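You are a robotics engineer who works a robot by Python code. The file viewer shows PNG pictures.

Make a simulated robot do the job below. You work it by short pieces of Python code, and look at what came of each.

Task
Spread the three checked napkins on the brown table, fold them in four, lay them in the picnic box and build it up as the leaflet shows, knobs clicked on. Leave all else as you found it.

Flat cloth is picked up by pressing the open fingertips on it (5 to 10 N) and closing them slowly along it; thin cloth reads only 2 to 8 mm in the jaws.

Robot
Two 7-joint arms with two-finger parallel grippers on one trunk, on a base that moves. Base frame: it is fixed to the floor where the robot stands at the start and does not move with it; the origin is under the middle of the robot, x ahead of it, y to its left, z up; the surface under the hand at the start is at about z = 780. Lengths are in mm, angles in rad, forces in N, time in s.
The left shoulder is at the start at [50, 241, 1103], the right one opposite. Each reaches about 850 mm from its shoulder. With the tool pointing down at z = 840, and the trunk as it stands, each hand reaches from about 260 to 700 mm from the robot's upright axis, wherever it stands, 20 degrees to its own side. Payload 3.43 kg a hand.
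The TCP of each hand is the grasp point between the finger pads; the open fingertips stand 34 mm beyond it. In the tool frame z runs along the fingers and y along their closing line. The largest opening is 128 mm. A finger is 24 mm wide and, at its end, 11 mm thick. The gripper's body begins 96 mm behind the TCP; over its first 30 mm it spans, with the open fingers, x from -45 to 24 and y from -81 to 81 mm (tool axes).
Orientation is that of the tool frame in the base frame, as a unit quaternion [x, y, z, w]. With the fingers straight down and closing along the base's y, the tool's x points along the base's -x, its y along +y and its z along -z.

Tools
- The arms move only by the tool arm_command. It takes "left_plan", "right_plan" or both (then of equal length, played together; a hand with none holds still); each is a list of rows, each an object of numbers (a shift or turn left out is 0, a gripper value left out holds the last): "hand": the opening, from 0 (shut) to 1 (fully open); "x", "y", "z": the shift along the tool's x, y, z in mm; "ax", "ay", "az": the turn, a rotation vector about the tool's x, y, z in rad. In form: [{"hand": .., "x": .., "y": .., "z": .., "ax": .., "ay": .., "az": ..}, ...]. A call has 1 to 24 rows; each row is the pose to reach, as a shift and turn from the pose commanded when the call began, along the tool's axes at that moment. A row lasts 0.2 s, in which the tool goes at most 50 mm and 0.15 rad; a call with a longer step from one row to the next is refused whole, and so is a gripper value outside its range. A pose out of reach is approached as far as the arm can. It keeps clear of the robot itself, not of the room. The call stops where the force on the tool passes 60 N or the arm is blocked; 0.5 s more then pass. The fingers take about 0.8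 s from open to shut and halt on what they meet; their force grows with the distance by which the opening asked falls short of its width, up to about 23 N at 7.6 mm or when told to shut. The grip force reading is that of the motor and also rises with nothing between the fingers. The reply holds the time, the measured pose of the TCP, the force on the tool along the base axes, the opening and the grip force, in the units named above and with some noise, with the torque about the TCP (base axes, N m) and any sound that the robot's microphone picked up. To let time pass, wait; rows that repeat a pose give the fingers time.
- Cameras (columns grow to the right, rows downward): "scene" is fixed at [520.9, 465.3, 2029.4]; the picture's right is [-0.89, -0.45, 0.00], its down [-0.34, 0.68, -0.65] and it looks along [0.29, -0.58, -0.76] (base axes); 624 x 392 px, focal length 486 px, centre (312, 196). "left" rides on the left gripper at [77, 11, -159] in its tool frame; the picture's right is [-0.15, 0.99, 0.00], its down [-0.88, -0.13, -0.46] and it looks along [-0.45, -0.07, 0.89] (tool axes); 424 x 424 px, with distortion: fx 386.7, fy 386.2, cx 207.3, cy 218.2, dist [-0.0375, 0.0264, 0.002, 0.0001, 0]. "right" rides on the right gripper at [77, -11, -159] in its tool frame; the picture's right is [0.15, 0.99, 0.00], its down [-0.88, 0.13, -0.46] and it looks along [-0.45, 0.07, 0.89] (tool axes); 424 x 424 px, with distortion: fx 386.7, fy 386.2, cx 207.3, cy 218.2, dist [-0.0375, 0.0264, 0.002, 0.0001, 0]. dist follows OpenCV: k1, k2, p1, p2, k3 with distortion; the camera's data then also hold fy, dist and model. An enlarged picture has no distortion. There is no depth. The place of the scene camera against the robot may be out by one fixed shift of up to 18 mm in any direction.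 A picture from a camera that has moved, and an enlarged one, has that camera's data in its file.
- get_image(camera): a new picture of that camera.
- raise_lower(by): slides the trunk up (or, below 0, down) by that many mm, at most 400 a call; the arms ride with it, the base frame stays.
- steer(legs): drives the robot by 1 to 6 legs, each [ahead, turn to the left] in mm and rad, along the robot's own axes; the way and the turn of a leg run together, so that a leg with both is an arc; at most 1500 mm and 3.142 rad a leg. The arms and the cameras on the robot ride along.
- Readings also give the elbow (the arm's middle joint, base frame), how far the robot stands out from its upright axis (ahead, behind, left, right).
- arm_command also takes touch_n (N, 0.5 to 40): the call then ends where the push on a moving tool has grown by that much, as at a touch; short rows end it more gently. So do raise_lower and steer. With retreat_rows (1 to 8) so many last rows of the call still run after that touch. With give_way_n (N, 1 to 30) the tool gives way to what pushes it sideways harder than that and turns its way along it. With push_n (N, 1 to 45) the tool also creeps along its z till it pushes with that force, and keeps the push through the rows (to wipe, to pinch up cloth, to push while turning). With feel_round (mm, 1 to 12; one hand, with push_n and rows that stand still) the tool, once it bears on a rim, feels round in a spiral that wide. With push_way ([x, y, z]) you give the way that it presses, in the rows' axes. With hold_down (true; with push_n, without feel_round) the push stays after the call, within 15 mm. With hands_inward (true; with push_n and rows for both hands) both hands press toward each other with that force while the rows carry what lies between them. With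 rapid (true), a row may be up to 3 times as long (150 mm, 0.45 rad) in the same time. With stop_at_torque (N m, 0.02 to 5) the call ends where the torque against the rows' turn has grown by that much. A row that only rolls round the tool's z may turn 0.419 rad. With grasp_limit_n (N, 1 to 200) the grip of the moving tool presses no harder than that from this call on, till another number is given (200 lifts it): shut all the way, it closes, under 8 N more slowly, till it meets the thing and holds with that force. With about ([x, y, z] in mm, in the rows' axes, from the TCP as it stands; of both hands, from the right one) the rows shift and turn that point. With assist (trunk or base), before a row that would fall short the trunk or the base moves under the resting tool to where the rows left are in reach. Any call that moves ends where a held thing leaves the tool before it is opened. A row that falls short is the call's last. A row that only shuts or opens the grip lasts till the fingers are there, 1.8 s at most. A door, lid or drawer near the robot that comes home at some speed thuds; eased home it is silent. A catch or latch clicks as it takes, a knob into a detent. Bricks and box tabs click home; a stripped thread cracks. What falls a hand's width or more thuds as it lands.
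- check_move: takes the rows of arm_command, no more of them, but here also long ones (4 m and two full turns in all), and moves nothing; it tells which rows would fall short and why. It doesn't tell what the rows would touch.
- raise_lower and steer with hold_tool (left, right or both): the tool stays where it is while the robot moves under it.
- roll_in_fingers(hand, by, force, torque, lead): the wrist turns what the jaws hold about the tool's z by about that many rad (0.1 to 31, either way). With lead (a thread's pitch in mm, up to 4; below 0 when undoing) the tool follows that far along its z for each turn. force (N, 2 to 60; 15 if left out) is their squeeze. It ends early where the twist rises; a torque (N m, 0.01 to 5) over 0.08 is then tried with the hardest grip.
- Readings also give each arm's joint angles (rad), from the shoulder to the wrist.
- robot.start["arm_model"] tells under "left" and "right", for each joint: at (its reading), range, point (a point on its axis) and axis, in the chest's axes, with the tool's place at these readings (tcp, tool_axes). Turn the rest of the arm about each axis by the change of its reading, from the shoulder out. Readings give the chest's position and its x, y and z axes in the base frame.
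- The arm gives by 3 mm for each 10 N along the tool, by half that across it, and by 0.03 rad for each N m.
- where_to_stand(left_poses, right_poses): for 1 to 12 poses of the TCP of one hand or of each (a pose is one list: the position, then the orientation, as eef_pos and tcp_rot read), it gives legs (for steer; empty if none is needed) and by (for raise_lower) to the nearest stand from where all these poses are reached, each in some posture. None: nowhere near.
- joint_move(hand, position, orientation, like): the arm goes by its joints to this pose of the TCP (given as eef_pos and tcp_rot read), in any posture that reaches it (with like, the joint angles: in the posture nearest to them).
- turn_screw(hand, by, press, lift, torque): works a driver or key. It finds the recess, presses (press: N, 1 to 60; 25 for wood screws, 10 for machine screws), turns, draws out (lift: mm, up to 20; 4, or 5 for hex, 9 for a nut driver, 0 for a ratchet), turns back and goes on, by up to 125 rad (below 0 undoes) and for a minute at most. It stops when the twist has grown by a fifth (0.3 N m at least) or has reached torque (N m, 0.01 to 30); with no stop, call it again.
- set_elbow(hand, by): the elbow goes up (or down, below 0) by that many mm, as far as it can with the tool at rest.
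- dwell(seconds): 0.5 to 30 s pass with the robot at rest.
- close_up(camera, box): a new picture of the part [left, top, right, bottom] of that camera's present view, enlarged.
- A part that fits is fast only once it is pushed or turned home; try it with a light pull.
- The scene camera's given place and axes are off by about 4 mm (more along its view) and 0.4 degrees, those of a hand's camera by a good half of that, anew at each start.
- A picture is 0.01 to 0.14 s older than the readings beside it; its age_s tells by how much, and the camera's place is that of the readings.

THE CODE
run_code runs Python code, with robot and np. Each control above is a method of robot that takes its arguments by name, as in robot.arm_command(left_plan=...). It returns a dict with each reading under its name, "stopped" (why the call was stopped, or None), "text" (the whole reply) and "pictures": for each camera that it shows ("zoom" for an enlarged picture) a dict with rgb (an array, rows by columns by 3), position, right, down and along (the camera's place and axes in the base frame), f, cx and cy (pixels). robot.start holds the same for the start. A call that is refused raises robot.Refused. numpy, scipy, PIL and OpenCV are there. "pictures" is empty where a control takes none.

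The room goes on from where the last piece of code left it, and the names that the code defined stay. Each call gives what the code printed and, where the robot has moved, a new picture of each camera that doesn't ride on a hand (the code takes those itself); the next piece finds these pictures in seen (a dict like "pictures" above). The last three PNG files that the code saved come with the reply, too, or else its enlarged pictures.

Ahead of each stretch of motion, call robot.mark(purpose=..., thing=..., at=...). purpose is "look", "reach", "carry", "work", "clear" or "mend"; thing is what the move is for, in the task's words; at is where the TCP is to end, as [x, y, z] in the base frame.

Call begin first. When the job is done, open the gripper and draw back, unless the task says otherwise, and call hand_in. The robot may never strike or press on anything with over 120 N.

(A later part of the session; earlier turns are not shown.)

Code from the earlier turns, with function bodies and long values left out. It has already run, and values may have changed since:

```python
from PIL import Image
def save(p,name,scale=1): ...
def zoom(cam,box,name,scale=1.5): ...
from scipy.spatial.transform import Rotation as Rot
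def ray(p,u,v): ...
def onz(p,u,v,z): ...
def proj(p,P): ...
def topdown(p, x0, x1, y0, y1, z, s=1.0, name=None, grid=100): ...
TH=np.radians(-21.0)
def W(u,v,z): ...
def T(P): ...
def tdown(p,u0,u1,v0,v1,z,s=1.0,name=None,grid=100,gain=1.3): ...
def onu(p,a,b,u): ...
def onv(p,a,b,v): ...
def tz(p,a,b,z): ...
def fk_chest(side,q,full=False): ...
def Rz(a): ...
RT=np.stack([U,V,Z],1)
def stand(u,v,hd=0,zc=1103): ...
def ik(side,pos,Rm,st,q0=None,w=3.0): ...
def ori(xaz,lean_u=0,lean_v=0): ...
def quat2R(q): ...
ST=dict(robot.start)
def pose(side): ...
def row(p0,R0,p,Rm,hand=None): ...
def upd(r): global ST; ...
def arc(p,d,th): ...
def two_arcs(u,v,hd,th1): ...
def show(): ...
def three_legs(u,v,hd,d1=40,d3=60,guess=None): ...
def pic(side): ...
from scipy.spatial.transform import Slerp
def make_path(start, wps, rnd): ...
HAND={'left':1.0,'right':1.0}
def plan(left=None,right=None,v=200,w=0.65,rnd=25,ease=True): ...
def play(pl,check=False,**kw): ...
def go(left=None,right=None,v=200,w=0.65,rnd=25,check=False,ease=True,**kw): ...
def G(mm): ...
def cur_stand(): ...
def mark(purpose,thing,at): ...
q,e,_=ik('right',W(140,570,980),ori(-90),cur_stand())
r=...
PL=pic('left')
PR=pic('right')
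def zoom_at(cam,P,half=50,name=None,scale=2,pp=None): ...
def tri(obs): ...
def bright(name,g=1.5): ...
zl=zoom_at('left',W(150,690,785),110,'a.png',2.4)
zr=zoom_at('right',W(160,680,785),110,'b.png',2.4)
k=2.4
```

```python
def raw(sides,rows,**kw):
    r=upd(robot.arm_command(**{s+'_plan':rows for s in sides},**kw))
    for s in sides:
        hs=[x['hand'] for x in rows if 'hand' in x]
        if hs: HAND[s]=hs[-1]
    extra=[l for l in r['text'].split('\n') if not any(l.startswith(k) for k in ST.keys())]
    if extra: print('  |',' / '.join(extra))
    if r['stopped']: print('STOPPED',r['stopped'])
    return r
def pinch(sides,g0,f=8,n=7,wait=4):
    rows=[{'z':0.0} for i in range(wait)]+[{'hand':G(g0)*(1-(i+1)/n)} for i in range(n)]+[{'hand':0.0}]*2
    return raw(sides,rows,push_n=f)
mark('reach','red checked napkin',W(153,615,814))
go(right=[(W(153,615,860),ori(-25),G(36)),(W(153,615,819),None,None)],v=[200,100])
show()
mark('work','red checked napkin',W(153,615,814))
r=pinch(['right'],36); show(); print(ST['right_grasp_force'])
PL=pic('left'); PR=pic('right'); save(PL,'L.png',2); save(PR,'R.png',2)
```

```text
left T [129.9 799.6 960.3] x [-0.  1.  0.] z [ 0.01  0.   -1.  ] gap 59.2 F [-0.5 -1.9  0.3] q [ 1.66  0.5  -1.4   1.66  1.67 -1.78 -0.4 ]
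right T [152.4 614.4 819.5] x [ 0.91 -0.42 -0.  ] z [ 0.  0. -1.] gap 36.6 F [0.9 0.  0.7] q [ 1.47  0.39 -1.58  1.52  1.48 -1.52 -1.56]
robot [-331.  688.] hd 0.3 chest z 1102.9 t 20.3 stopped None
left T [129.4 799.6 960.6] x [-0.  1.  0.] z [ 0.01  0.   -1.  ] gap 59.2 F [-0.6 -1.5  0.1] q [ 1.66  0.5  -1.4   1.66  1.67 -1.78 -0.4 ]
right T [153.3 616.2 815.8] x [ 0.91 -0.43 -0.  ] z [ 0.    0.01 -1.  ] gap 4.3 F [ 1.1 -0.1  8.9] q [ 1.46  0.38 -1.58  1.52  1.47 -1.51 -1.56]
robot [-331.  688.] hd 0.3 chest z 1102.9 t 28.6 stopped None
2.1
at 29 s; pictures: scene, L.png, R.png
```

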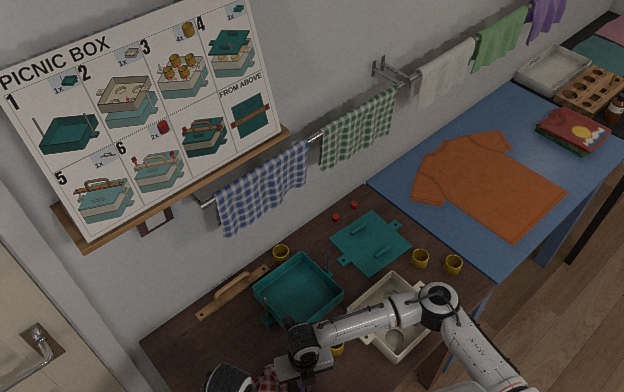

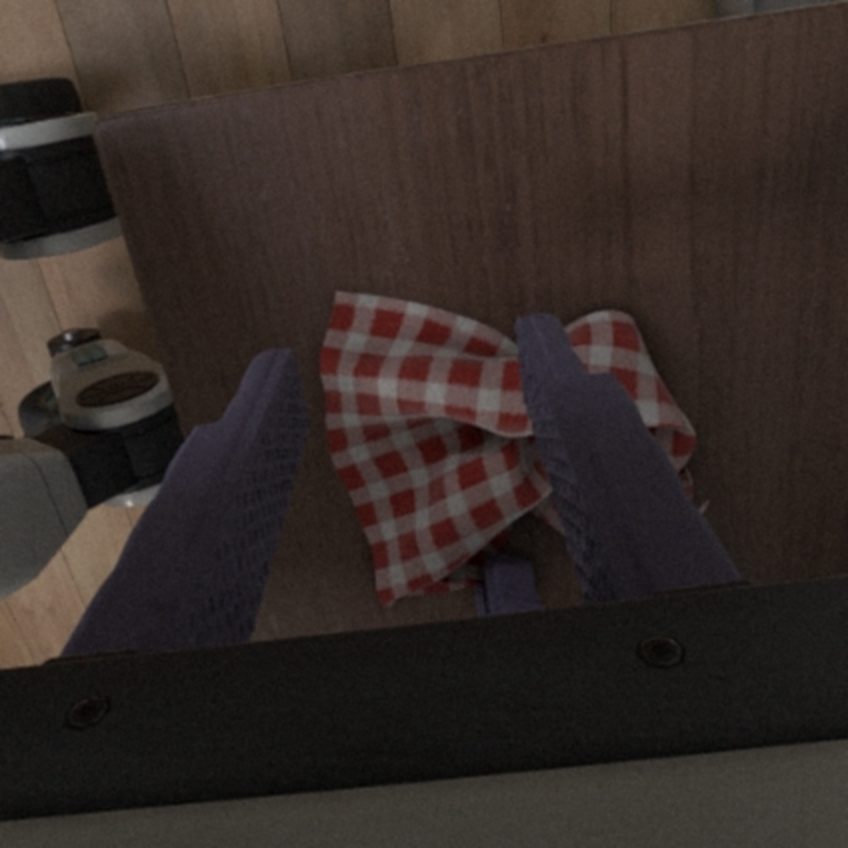

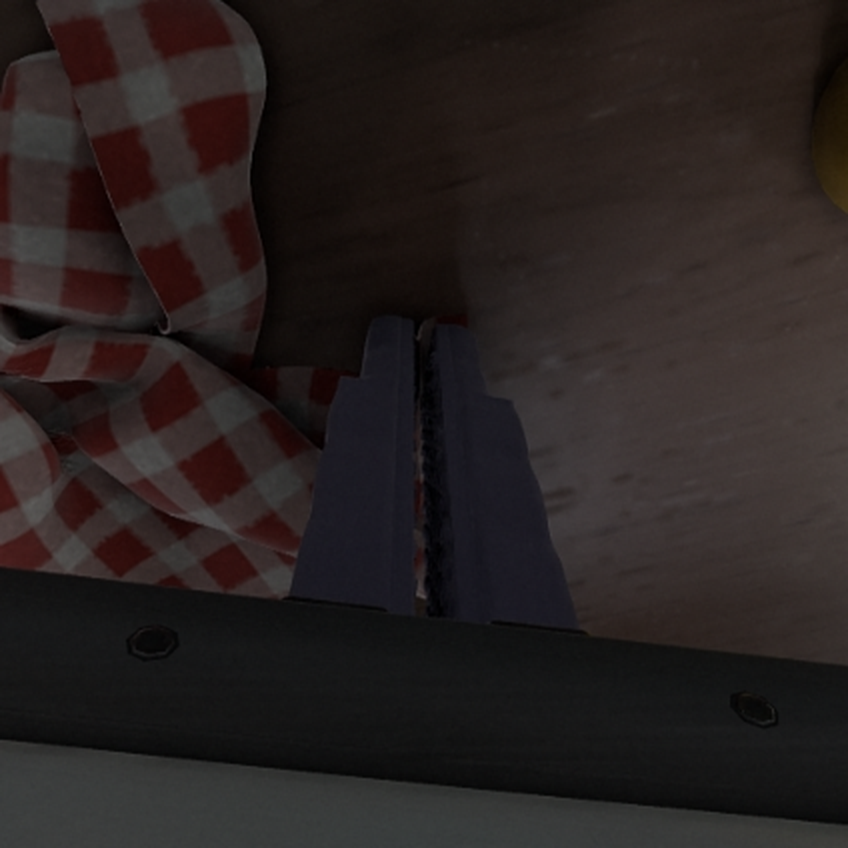

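```python
r=robot.get_image(camera='right'); print(r['text'])
for a,b in ((130,240),(120,160),(180,440),(60,90)):
    print([tz(PL,a/2,b/2,z).round() for z in (100,200,300)])
```

```text
taken
[array([-259.,  705.,  100.]), array([-220.,  722.,  200.]), array([-181.,  738.,  300.])]
[array([-241.,  804.,  100.]), array([-204.,  811.,  200.]), array([-166.,  818.,  300.])]
[array([-276.,  407.,  100.]), array([-235.,  453.,  200.]), array([-194.,  499.,  300.])]
[array([-288.,  894.,  100.]), array([-246.,  892.,  200.]), array([-204.,  890.,  300.])]
at 29 s; pictures: none, as the robot has not moved
```

```python
def play(pl,check=False,**kw):
    N=len(next(iter(pl.values()))); k=int(np.ceil(N/24)); edges=np.linspace(0,N,k+1).round().astype(int); r=None
    for a,b in zip(edges[:-1],edges[1:]):
        args={}
        for s,L_ in pl.items():
            p0,R0=pose(s)
            args[s+'_plan']=[row(p0,R0,p,Rm,h) for p,Rm,h in L_[a:b]]
        if check:
            print('check:',robot.check_move(**args)['text'][:600]); continue
        r=upd(robot.arm_command(**args,**kw))
        for s,L_ in pl.items(): HAND[s]=L_[b-1][2]
        extra=[l for l in r['text'].split('\n') if not any(l.startswith(k) for k in ST.keys())]
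        if extra: print('  |',' / '.join(extra))
        if r['stopped']: print('STOPPED',r['stopped']); break
    return r
def show():
    for s in('left','right'):
        p,Rm=pose(s); M=RT.T@Rm
        print(s,'T',T(p).round(1),'x',M[:,0].round(2),'z',M[:,2].round(2),'gap',ST[s+'_finger_gap'],'grip',ST[s+'_grasp_force'],'F',np.round(RT.T@np.array(ST[s+'_wrist_force']),1),'q',np.round(ST[s+'_joint angles'],2))
    x,y,h=ST['robot x, y, heading']; print('robot',T([x,y,0])[:2].round(),'hd',round(np.degrees(h-TH),1),'chest z',ST['chest position'][2],'t',ST['time'],'stopped',ST.get('stopped'))
mark('carry','red checked napkin',W(95,585,845))
go(right=[(W(150,614,840),ori(-35),0),(W(95,585,845),ori(-88),0)],
   left=[(W(120,785,920),ori(80),G(45)),(W(110,770,880),ori(70),G(36))],v=120)
show()
PL=pic('left'); PR=pic('right'); save(PL,'L.png',2); save(PR,'R.png',2); bright('R.png'); tdown(PL,0,300,560,880,781,3,'a.png',50)
```

```text
left T [110.3 770.  879.1] x [0.34 0.94 0.  ] z [-0.  0. -1.] gap 36.1 grip 0.0 F [-0.6 -0.6  1.5] q [ 1.52  0.46 -1.47  1.73  1.54 -1.66 -0.65]
right T [ 94.3 583.8 840.7] x [ 0.04 -1.    0.01] z [-0.   -0.01 -1.  ] gap 2.2 grip 22.8 F [ 0.8 -0.5  0.5] q [ 1.46  0.55 -1.53  1.83  1.48 -1.59 -0.32]
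robot [-331.  688.] hd 0.3 chest z 1104.0 t 31.2 stopped None
at 31 s; pictures: scene, L.png, R.png, a.png
```

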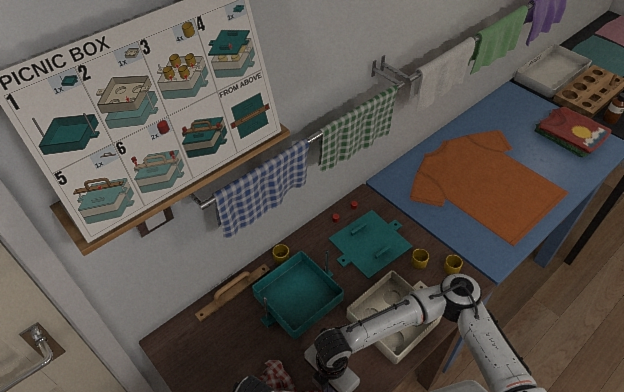

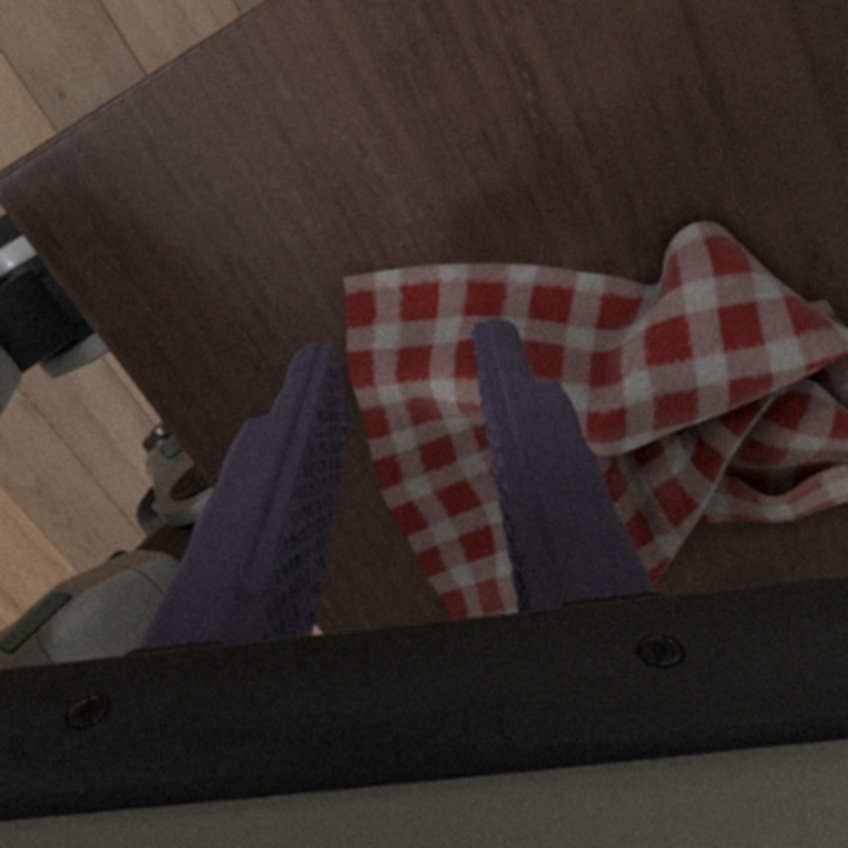

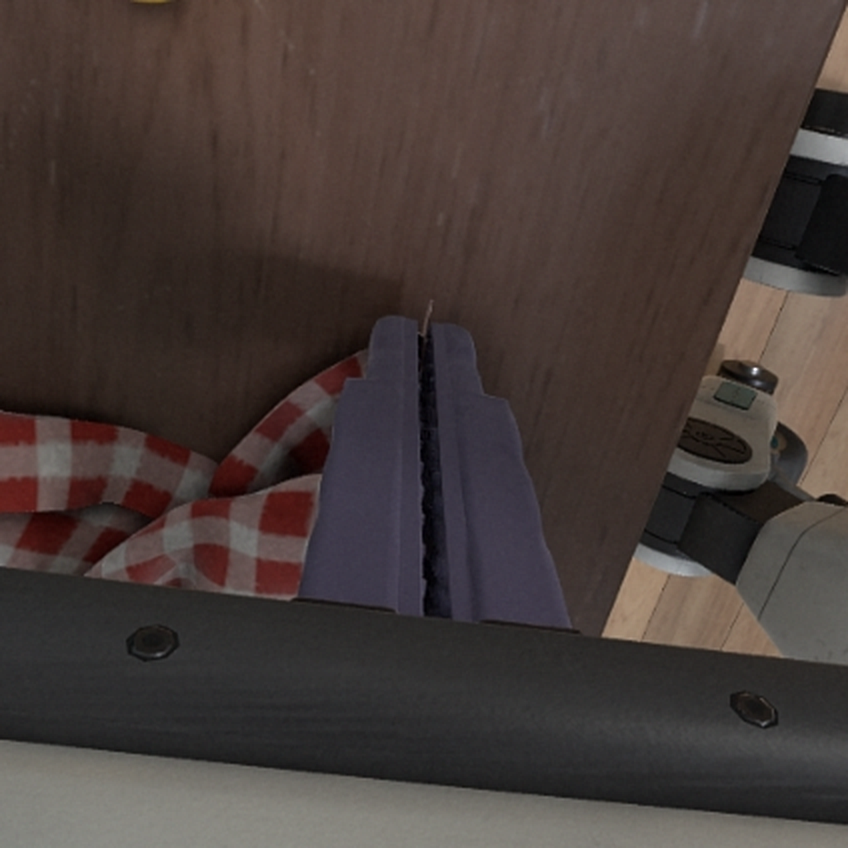

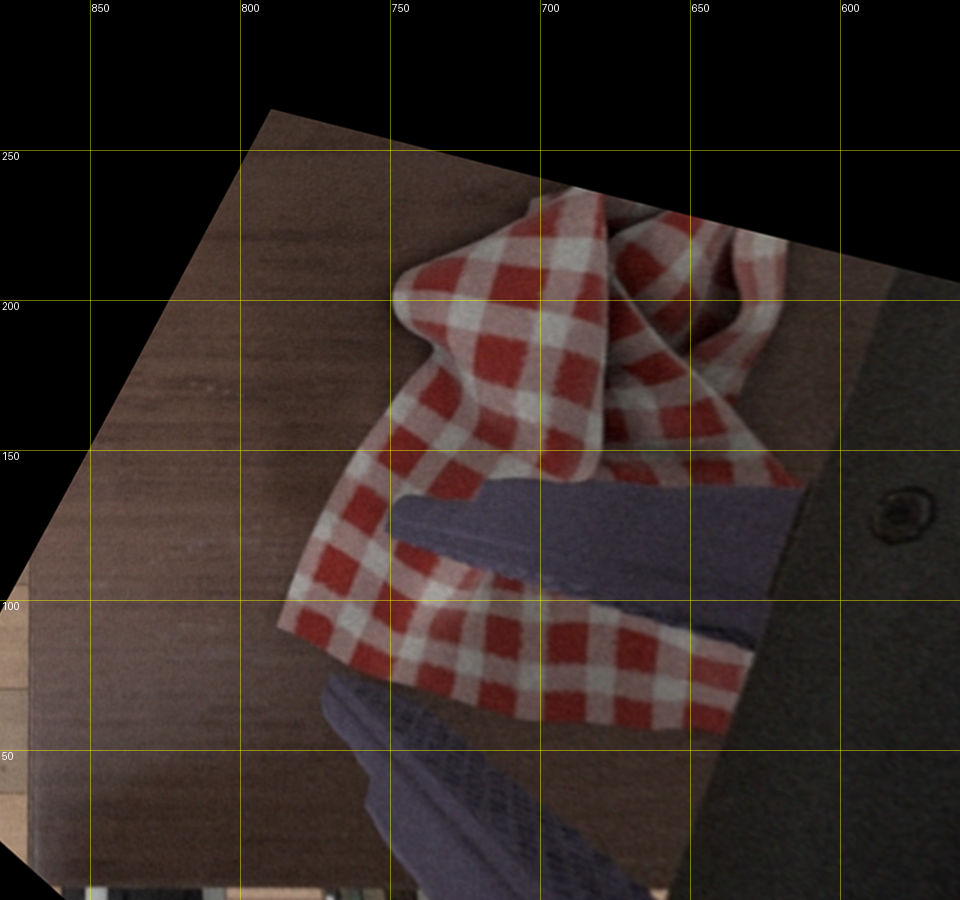

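```python
def pinch(sides,g0,f=8,n=4,wait=3,hold=2):
    rows=[{'z':0.0} for i in range(wait)]+[{'hand':G(g0)*(1-(i+1)/n)} for i in range(n)]+[{'hand':0.0}]*hold
    return raw(sides,rows,push_n=f)
mark('reach','red checked napkin',W(106,767,815))
go(left=[(W(106,767,819),ori(66),G(36))],v=120)
mark('work','red checked napkin',W(106,767,815))
r=pinch(['left'],36); show()
PL=pic('left'); save(PL,'L.png',2); bright('L.png')
```

```text
left T [106.5 766.3 815.6] x [ 0.41  0.91 -0.01] z [ 0.   -0.01 -1.  ] gap 7.9 grip 4.0 F [-0.9 -1.   9.9] q [ 1.43  0.46 -1.56  1.74  1.44 -1.53 -0.71]
right T [ 94.  583.9 841.4] x [ 0.04 -1.    0.01] z [-0.   -0.01 -1.  ] gap 2.2 grip 22.5 F [ 1.9 -1.  -0.5] q [ 1.47  0.55 -1.53  1.83  1.48 -1.59 -0.32]
robot [-331.  688.] hd 0.3 chest z 1103.4 t 40.1 stopped None
at 40 s; pictures: scene, L.png
```

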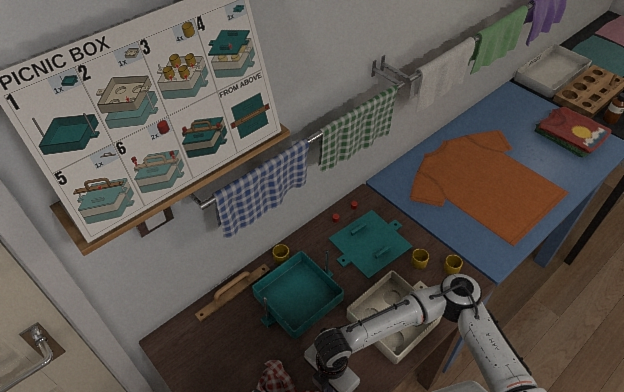

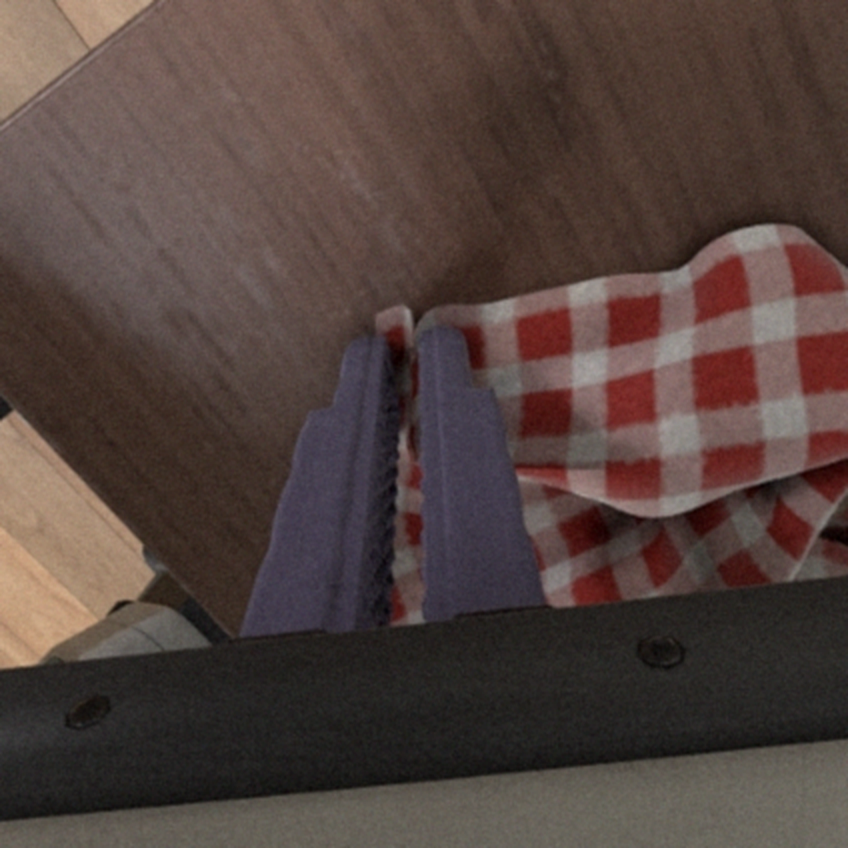

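```python
OFF={'left':0.,'right':0.}
def cpose(s):
    p,Rm=pose(s); return p+OFF[s]*Rm[:,2],Rm
def play(pl,check=False,pre=0,**kw):
    if pre:
        pl={s:[(*cpose(s),L_[0][2])]*pre+L_ for s,L_ in pl.items()}
    N=len(next(iter(pl.values()))); k=int(np.ceil(N/24)); edges=np.linspace(0,N,k+1).round().astype(int); r=None
    for a,b in zip(edges[:-1],edges[1:]):
        args={}
        for s,L_ in pl.items():
            p0,R0=cpose(s)
            args[s+'_plan']=[row(p0,R0,p,Rm,h) for p,Rm,h in L_[a:b]]
        if check:
            print('check:',robot.check_move(**args)['text'][:600]); continue
        r=upd(robot.arm_command(**args,**kw))
        for s,L_ in pl.items(): HAND[s]=L_[b-1][2]; OFF[s]=0.
        extra=[l for l in r['text'].split('\n') if not any(l.startswith(k) for k in ST.keys())]
        if extra: print('  |',' / '.join(extra))
        if r['stopped']: print('STOPPED',r['stopped']); break
    return r
def plan(left=None,right=None,v=200,w=0.65,rnd=25,ease=True):
    paths={}
    for s,wps in (('left',left),('right',right)):
        if wps: paths[s]=make_path((*cpose(s),HAND[s]),wps,rnd)
    n=len(next(iter(paths.values()))[0])-1
    vs=v if np.ndim(v) else [v]*n
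    dur=np.zeros(n)
    for P,Rs,H in paths.values():
        for i in range(n):
            dur[i]=max(dur[i],np.linalg.norm(P[i+1]-P[i])/vs[i],Rot.from_matrix(Rs[i].T@Rs[i+1]).magnitude()/w,abs(H[i+1]-H[i])*0.8,0.02)
    tk=np.r_[0,np.cumsum(dur)]; tot=tk[-1]
    ramp=min(0.3,tot/2) if ease else 0
    N=int(np.ceil((tot+ramp)/0.2-1e-6)); TT=N*0.2
    tt=np.linspace(0,TT,N*20+1)
    vel=np.clip(np.minimum(tt,TT-tt)/ramp,0,1) if ramp>0 else np.ones_like(tt)
    ss=np.r_[0,np.cumsum((vel[1:]+vel[:-1])/2)]; ss=ss/ss[-1]*tot
    ss=ss[20::20]; ss[-1]=tot
    out={}
    for s,(P,Rs,H) in paths.items():
        sl=Slerp(tk,Rot.from_matrix(np.array(Rs))); L_=[]
        for t in ss:
            hw=min(rnd/max(vs),t,tot-t)
            ts=np.linspace(t-hw,t+hw,9)
            p=np.array([np.interp(ts,tk,P[:,k]).mean() for k in range(3)])
            L_.append((p,sl(min(t,tot)).as_matrix(),float(np.interp(t,tk,H))))
        out[s]=L_
    return out
def pinch(sides,g0,f=8,n=4,wait=3,hold=2):
    rows=[{'z':0.0} for i in range(wait)]+[{'hand':G(g0)*(1-(i+1)/n)} for i in range(n)]+[{'hand':0.0}]*hold
    r=raw(sides,rows,push_n=f)
    for s in sides: OFF[s]=0.42*f
    return r
OFF['left']=4.
def tip(u,v,z,M,h=None):  # waypoint given by fingertip place
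    return (W(u,v,z)-34*M[:,2],M,h)
mark('carry','red checked napkin',W(280,828,1100))
Lw=[tip(108,785,815,ori(80,0),0),tip(130,826,900,ori(90,10)),tip(200,828,1050,ori(90,30)),tip(300,828,1075,ori(90,38))]
Rw=[tip(100,586,820,ori(-90,0),0),tip(130,596,900,ori(-90,10)),tip(200,596,1050,ori(-90,30)),tip(300,596,1075,ori(-90,38))]
go(Lw,Rw,v=[90,150,180,150],check=True,pre=2)
go(Lw,Rw,v=[90,150,180,150],pre=2); show()
PL=pic('left'); PR=pic('right'); save(PL,'L.png',2); save(PR,'R.png',2); bright('R.png'); bright('L.png')
z=zoom('scene',[100,250,330,392],'a.png',2)
```

```text
check: every row is in reach
STOPPED stopped in row 6 (left hand): the held thing left the tool; the commanded pose is now the measured one
left T [109.5 790.2 859.2] x [0.16 0.99 0.01] z [ 0.02  0.   -1.  ] gap 0.0 grip 8.3 F [ 0.5 -1.5 -0.4] q [ 1.49  0.53 -1.5   1.79  1.49 -1.61 -0.48]
right T [103.8 587.  865.4] x [ 0. -1.  0.] z [ 0.02 -0.   -1.  ] gap 2.2 grip 23.1 F [ 0.3 -0.2 -1.4] q [ 1.5   0.53 -1.5   1.82  1.5  -1.62 -0.29]
robot [-331.  688.] hd 0.3 chest z 1103.3 t 41.7 stopped stopped in row 6 (left hand): the held thing left the tool; the commanded pose is now the measured one
at 42 s; pictures: scene, R.png, L.png, a.png
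```

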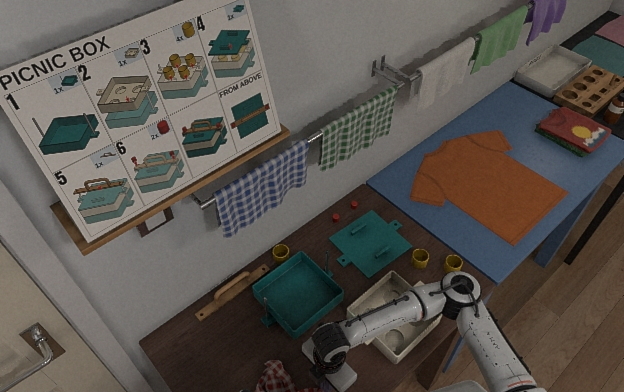

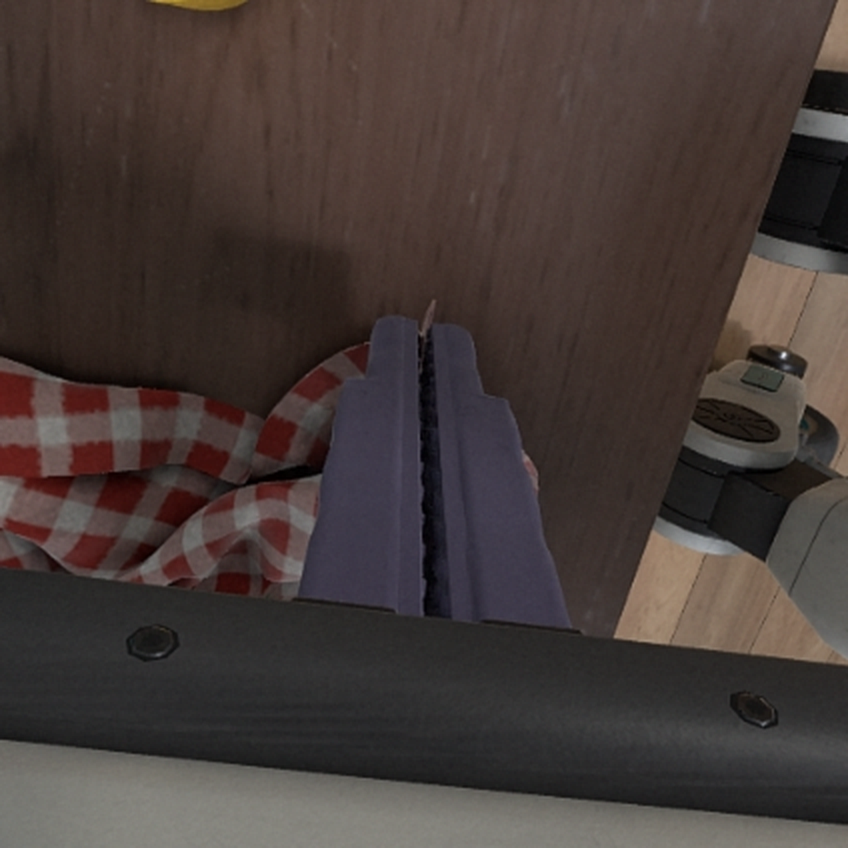

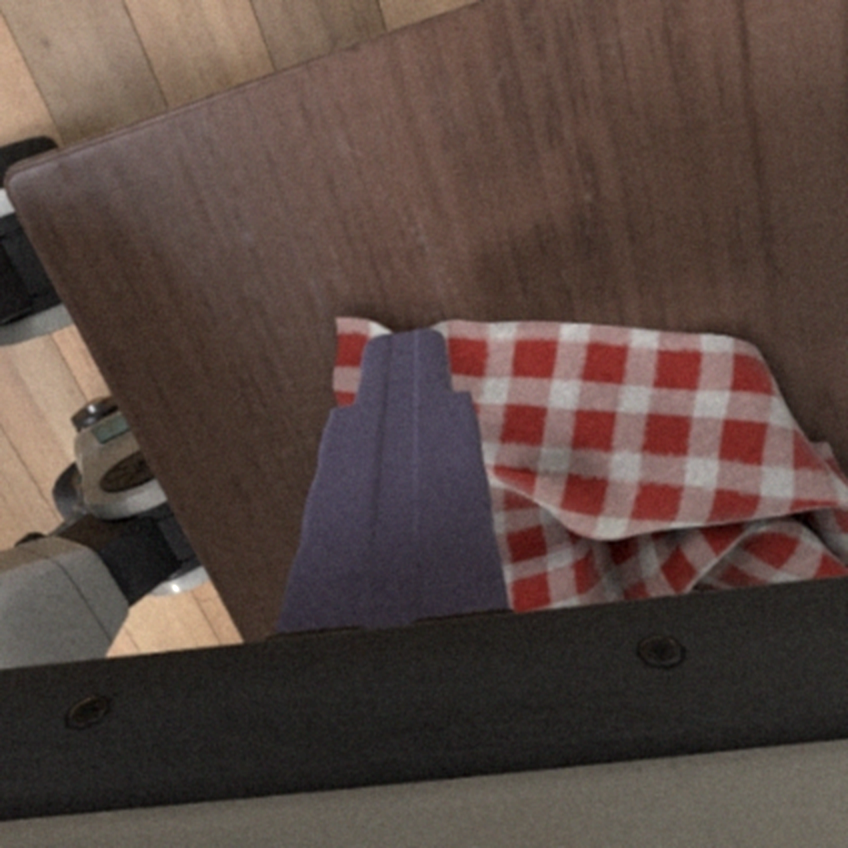

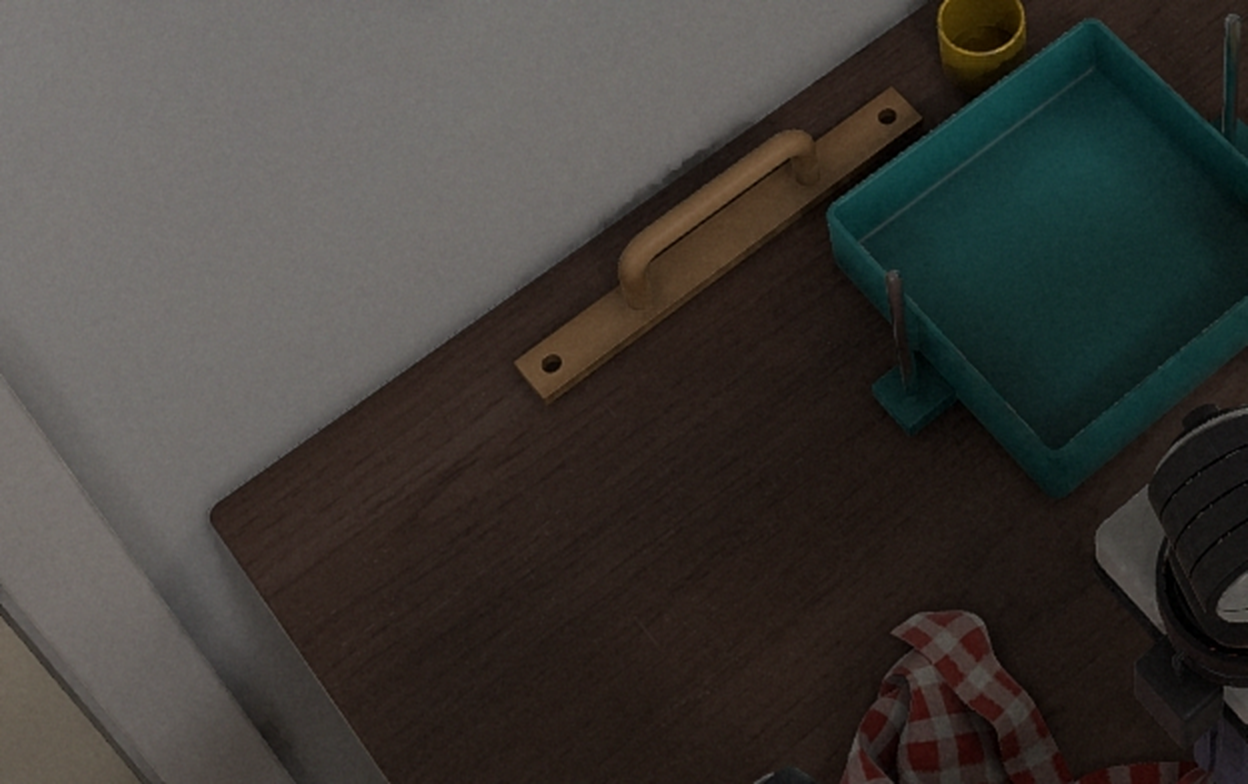

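```python
print(tz(PL,337/2,317/2,781),tz(PL,334/2,400/2,781),tz(PL,570/2,323/2,781))
tdown(PL,0,300,560,880,781,3,'a.png',50)
```

```text
[ 86.86 796.98 781.  ] [ 75.79 769.96 781.  ] [157.65 771.82 781.  ]
at 42 s; pictures: a.png
```

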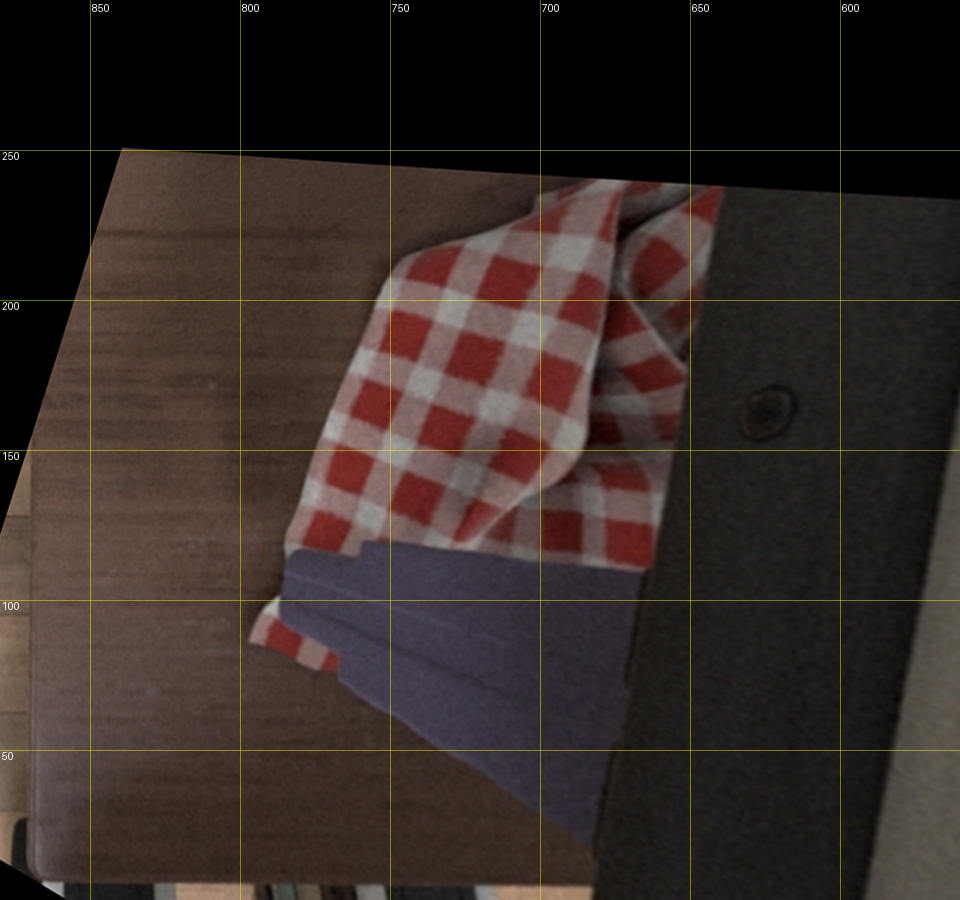

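```python
mark('mend','red checked napkin',W(105,776,815))
go(left=[(W(107,783,842),ori(72),G(40)),(W(105,776,819),ori(68),G(40))],v=80)
t0=ST['time']
r=pinch(['left'],40,n=4,wait=3,hold=1); show(); print(ST['time']-t0)
r=raw(['left'],[{'hand':0.0}]*2); show()
PL=pic('left'); save(PL,'L.png',2); bright('L.png')
```

```text
left T [105.2 775.7 815.7] x [ 0.38  0.93 -0.  ] z [ 0.   -0.01 -1.  ] gap 2.2 grip 22.8 F [-1.  -2.1  7.4] q [ 1.41  0.49 -1.54  1.76  1.42 -1.55 -0.69]
right T [103.3 587.  865.7] x [ 0. -1.  0.] z [ 0.02 -0.   -1.  ] gap 2.2 grip 23.2 F [ 0.7 -0.5 -0.7] q [ 1.5   0.53 -1.5   1.82  1.5  -1.62 -0.29]
robot [-331.  688.] hd 0.3 chest z 1103.4 t 45.8 stopped None
2.6999999999999957
left T [105.2 775.7 815.7] x [ 0.38  0.93 -0.  ] z [ 0.   -0.01 -1.  ] gap 2.2 grip 22.9 F [-0.9 -2.1  7.3] q [ 1.41  0.49 -1.54  1.76  1.42 -1.55 -0.69]
right T [103.3 587.  865.7] x [ 0. -1.  0.] z [ 0.02 -0.   -1.  ] gap 2.2 grip 23.0 F [ 0.7 -0.6 -0.9] q [ 1.5   0.53 -1.5   1.82  1.5  -1.62 -0.29]
robot [-331.  688.] hd 0.3 chest z 1103.4 t 46.3 stopped None
at 46 s; pictures: scene, L.png
```

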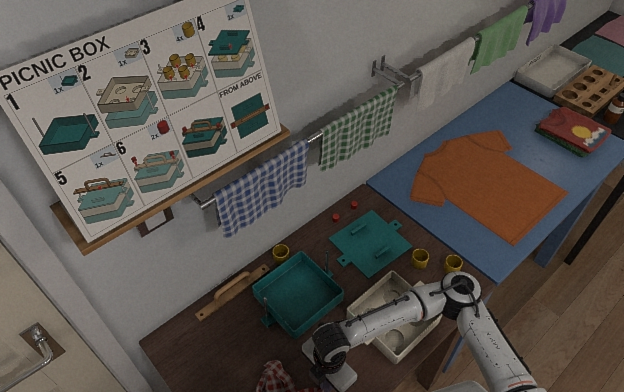

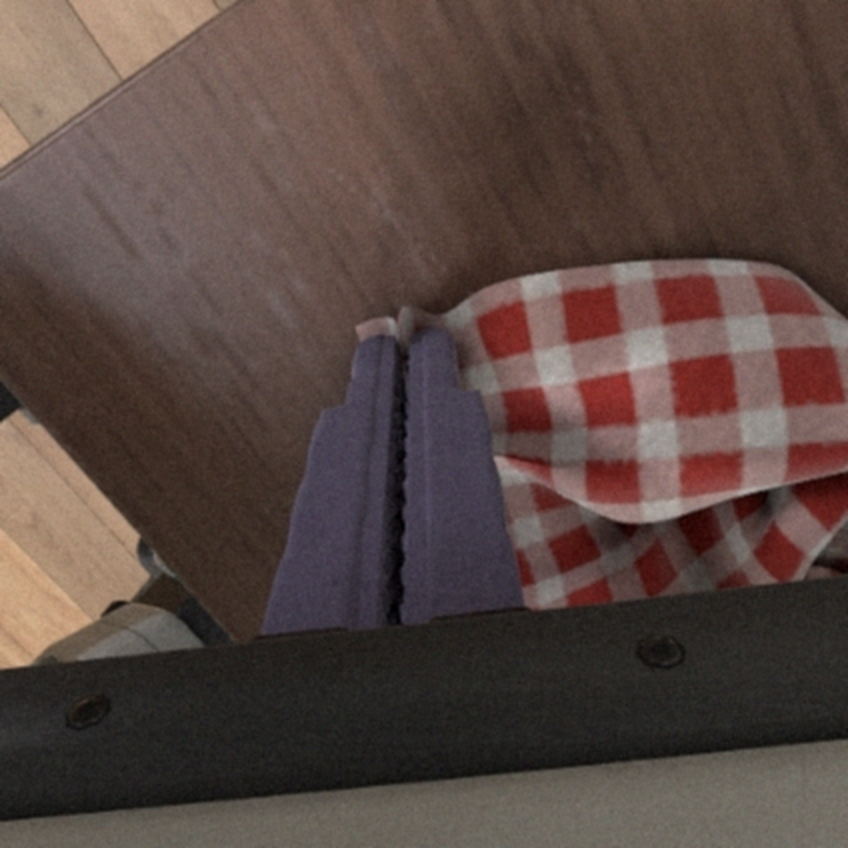

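```python
OFF['left']=3.
mark('carry','red checked napkin',W(280,828,1100))
Lw=[tip(106,782,812,ori(75,0),0),tip(130,826,900,ori(90,10)),tip(200,828,1050,ori(90,30)),tip(300,828,1075,ori(90,38))]
Rw=[tip(104,588,835,ori(-90,0),0),tip(130,596,900,ori(-90,10)),tip(200,596,1050,ori(-90,30)),tip(300,596,1075,ori(-90,38))]
go(Lw,Rw,v=[80,150,180,150]); show()
PL=pic('left'); PR=pic('right'); save(PL,'L.png',2); save(PR,'R.png',2); bright('R.png'); bright('L.png')
z=zoom('scene',[100,250,330,392],'a.png',2)
```

```text
left T [ 279.   827.5 1100.8] x [-0.  1.  0.] z [ 0.62  0.   -0.79] gap 2.2 grip 22.6 F [-3.1 -2.2  1.9] q [ 1.83  0.51 -1.35  1.53  1.22 -1.58 -0.59]
right T [ 279.1  596.4 1101.7] x [ 0. -1.  0.] z [ 0.62 -0.   -0.79] gap 2.2 grip 23.0 F [-2.1 -1.2 -3. ] q [ 1.85  0.39 -1.38  1.47  1.22 -1.58 -0.52]
robot [-331.  688.] hd 0.3 chest z 1103.4 t 50.0 stopped None
at 52 s; pictures: scene, R.png, L.png, a.png
```

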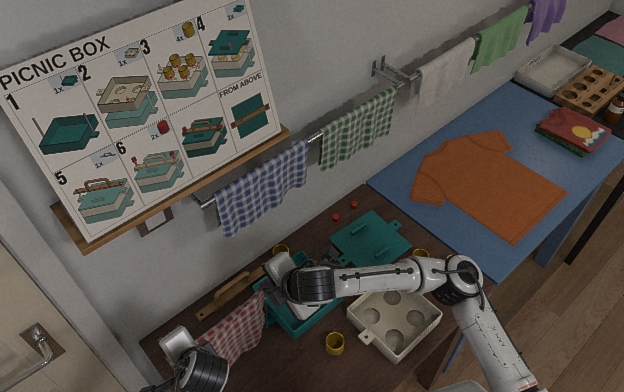

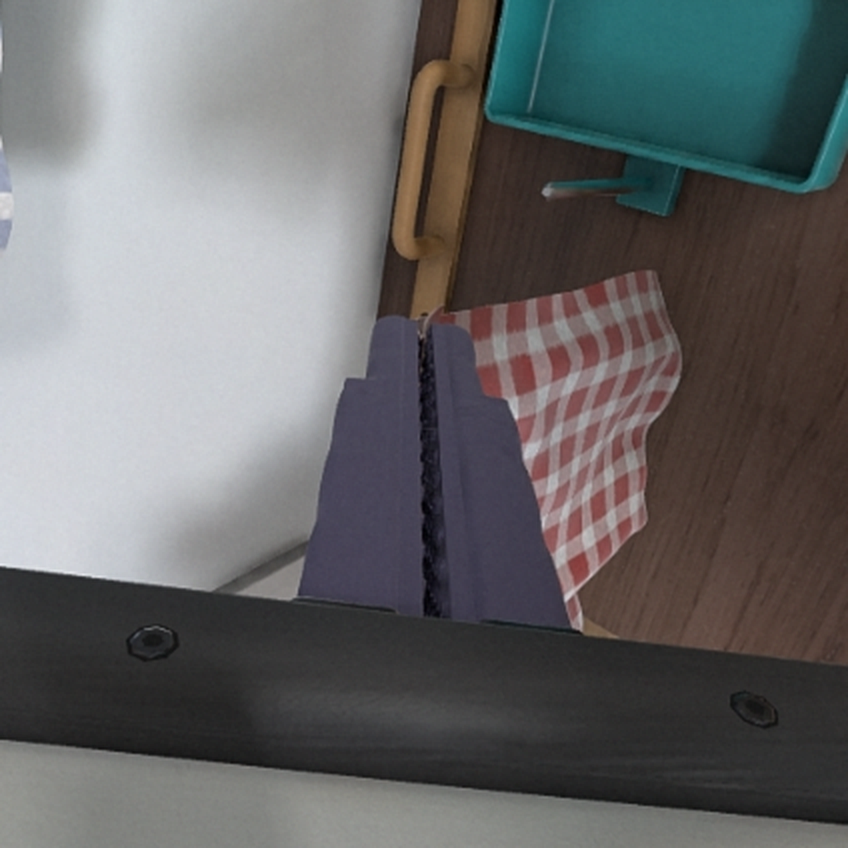

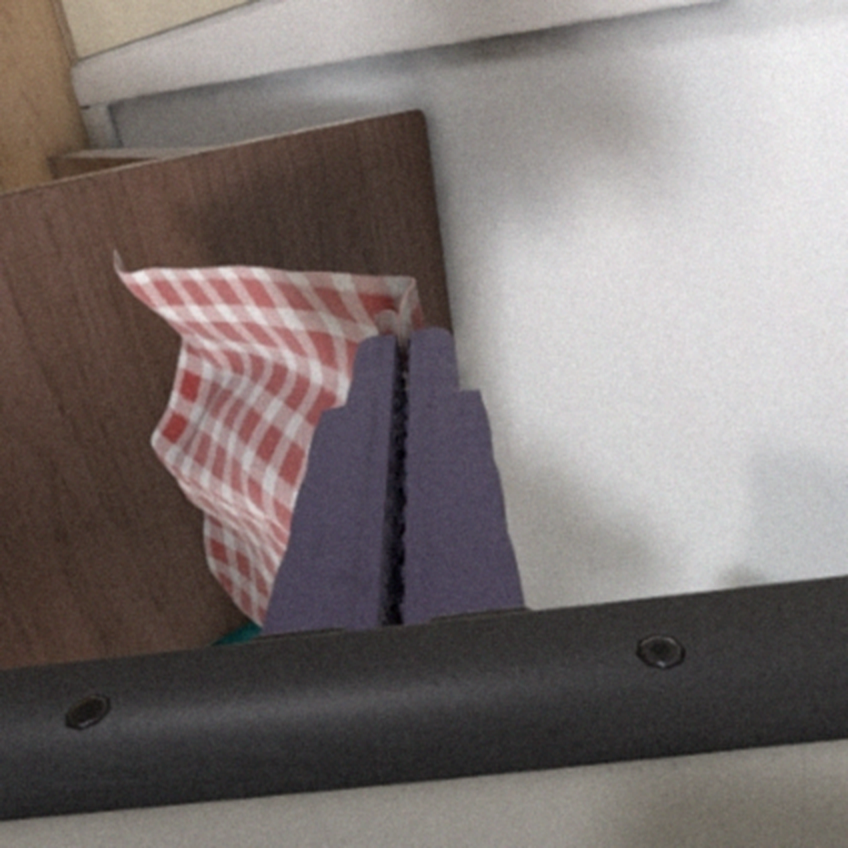

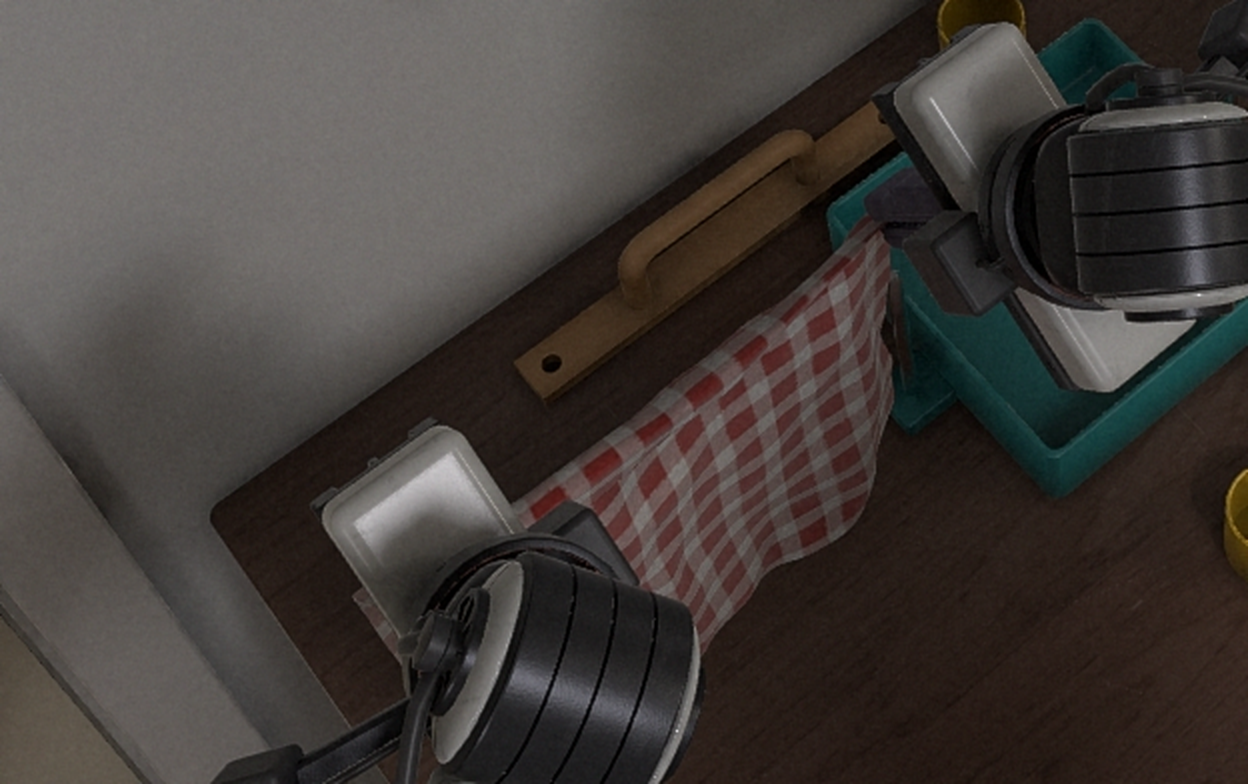

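```python
def both(pts,vl=828,vr=596):
    Lw=[tip(u,vl,z,ori(90,ln),h) for u,z,ln,h in pts]; Rw=[tip(u,vr,z,ori(-90,ln),h) for u,z,ln,h in pts]; return Lw,Rw
mark('work','red checked napkin',W(58,828,820))
Lw,Rw=both([(392,1052,38,0),(290,985,35,0),(120,825,22,0),(68,787,15,0)],829,595)
go(Lw,Rw,v=[150,150,150,110],check=True)
go(Lw,Rw,v=[150,150,150,110]); show()
PL=pic('left'); PR=pic('right'); save(PL,'L.png',2); save(PR,'R.png',2); bright('R.png'); bright('L.png')
z=zoom('scene',[130,290,360,392],'a.png',2)
```

```text
check: every row is in reach
left T [ 58.5 829.  819.9] x [-0.  1. -0.] z [ 0.26 -0.   -0.97] gap 2.2 grip 22.9 F [ 0.3 -0.7  1.3] q [ 1.37  0.75 -1.57  2.24  1.12 -1.54 -0.08]
right T [ 59.4 595.1 820.1] x [-0. -1.  0.] z [ 0.26 -0.   -0.97] gap 2.0 grip 23.1 F [-0.1  0.5 -0.8] q [ 1.42  0.57 -1.61  2.16  1.14 -1.55  0.03]
robot [-331.  688.] hd 0.3 chest z 1102.4 t 56.2 stopped None
at 56 s; pictures: scene, R.png, L.png, a.png
```

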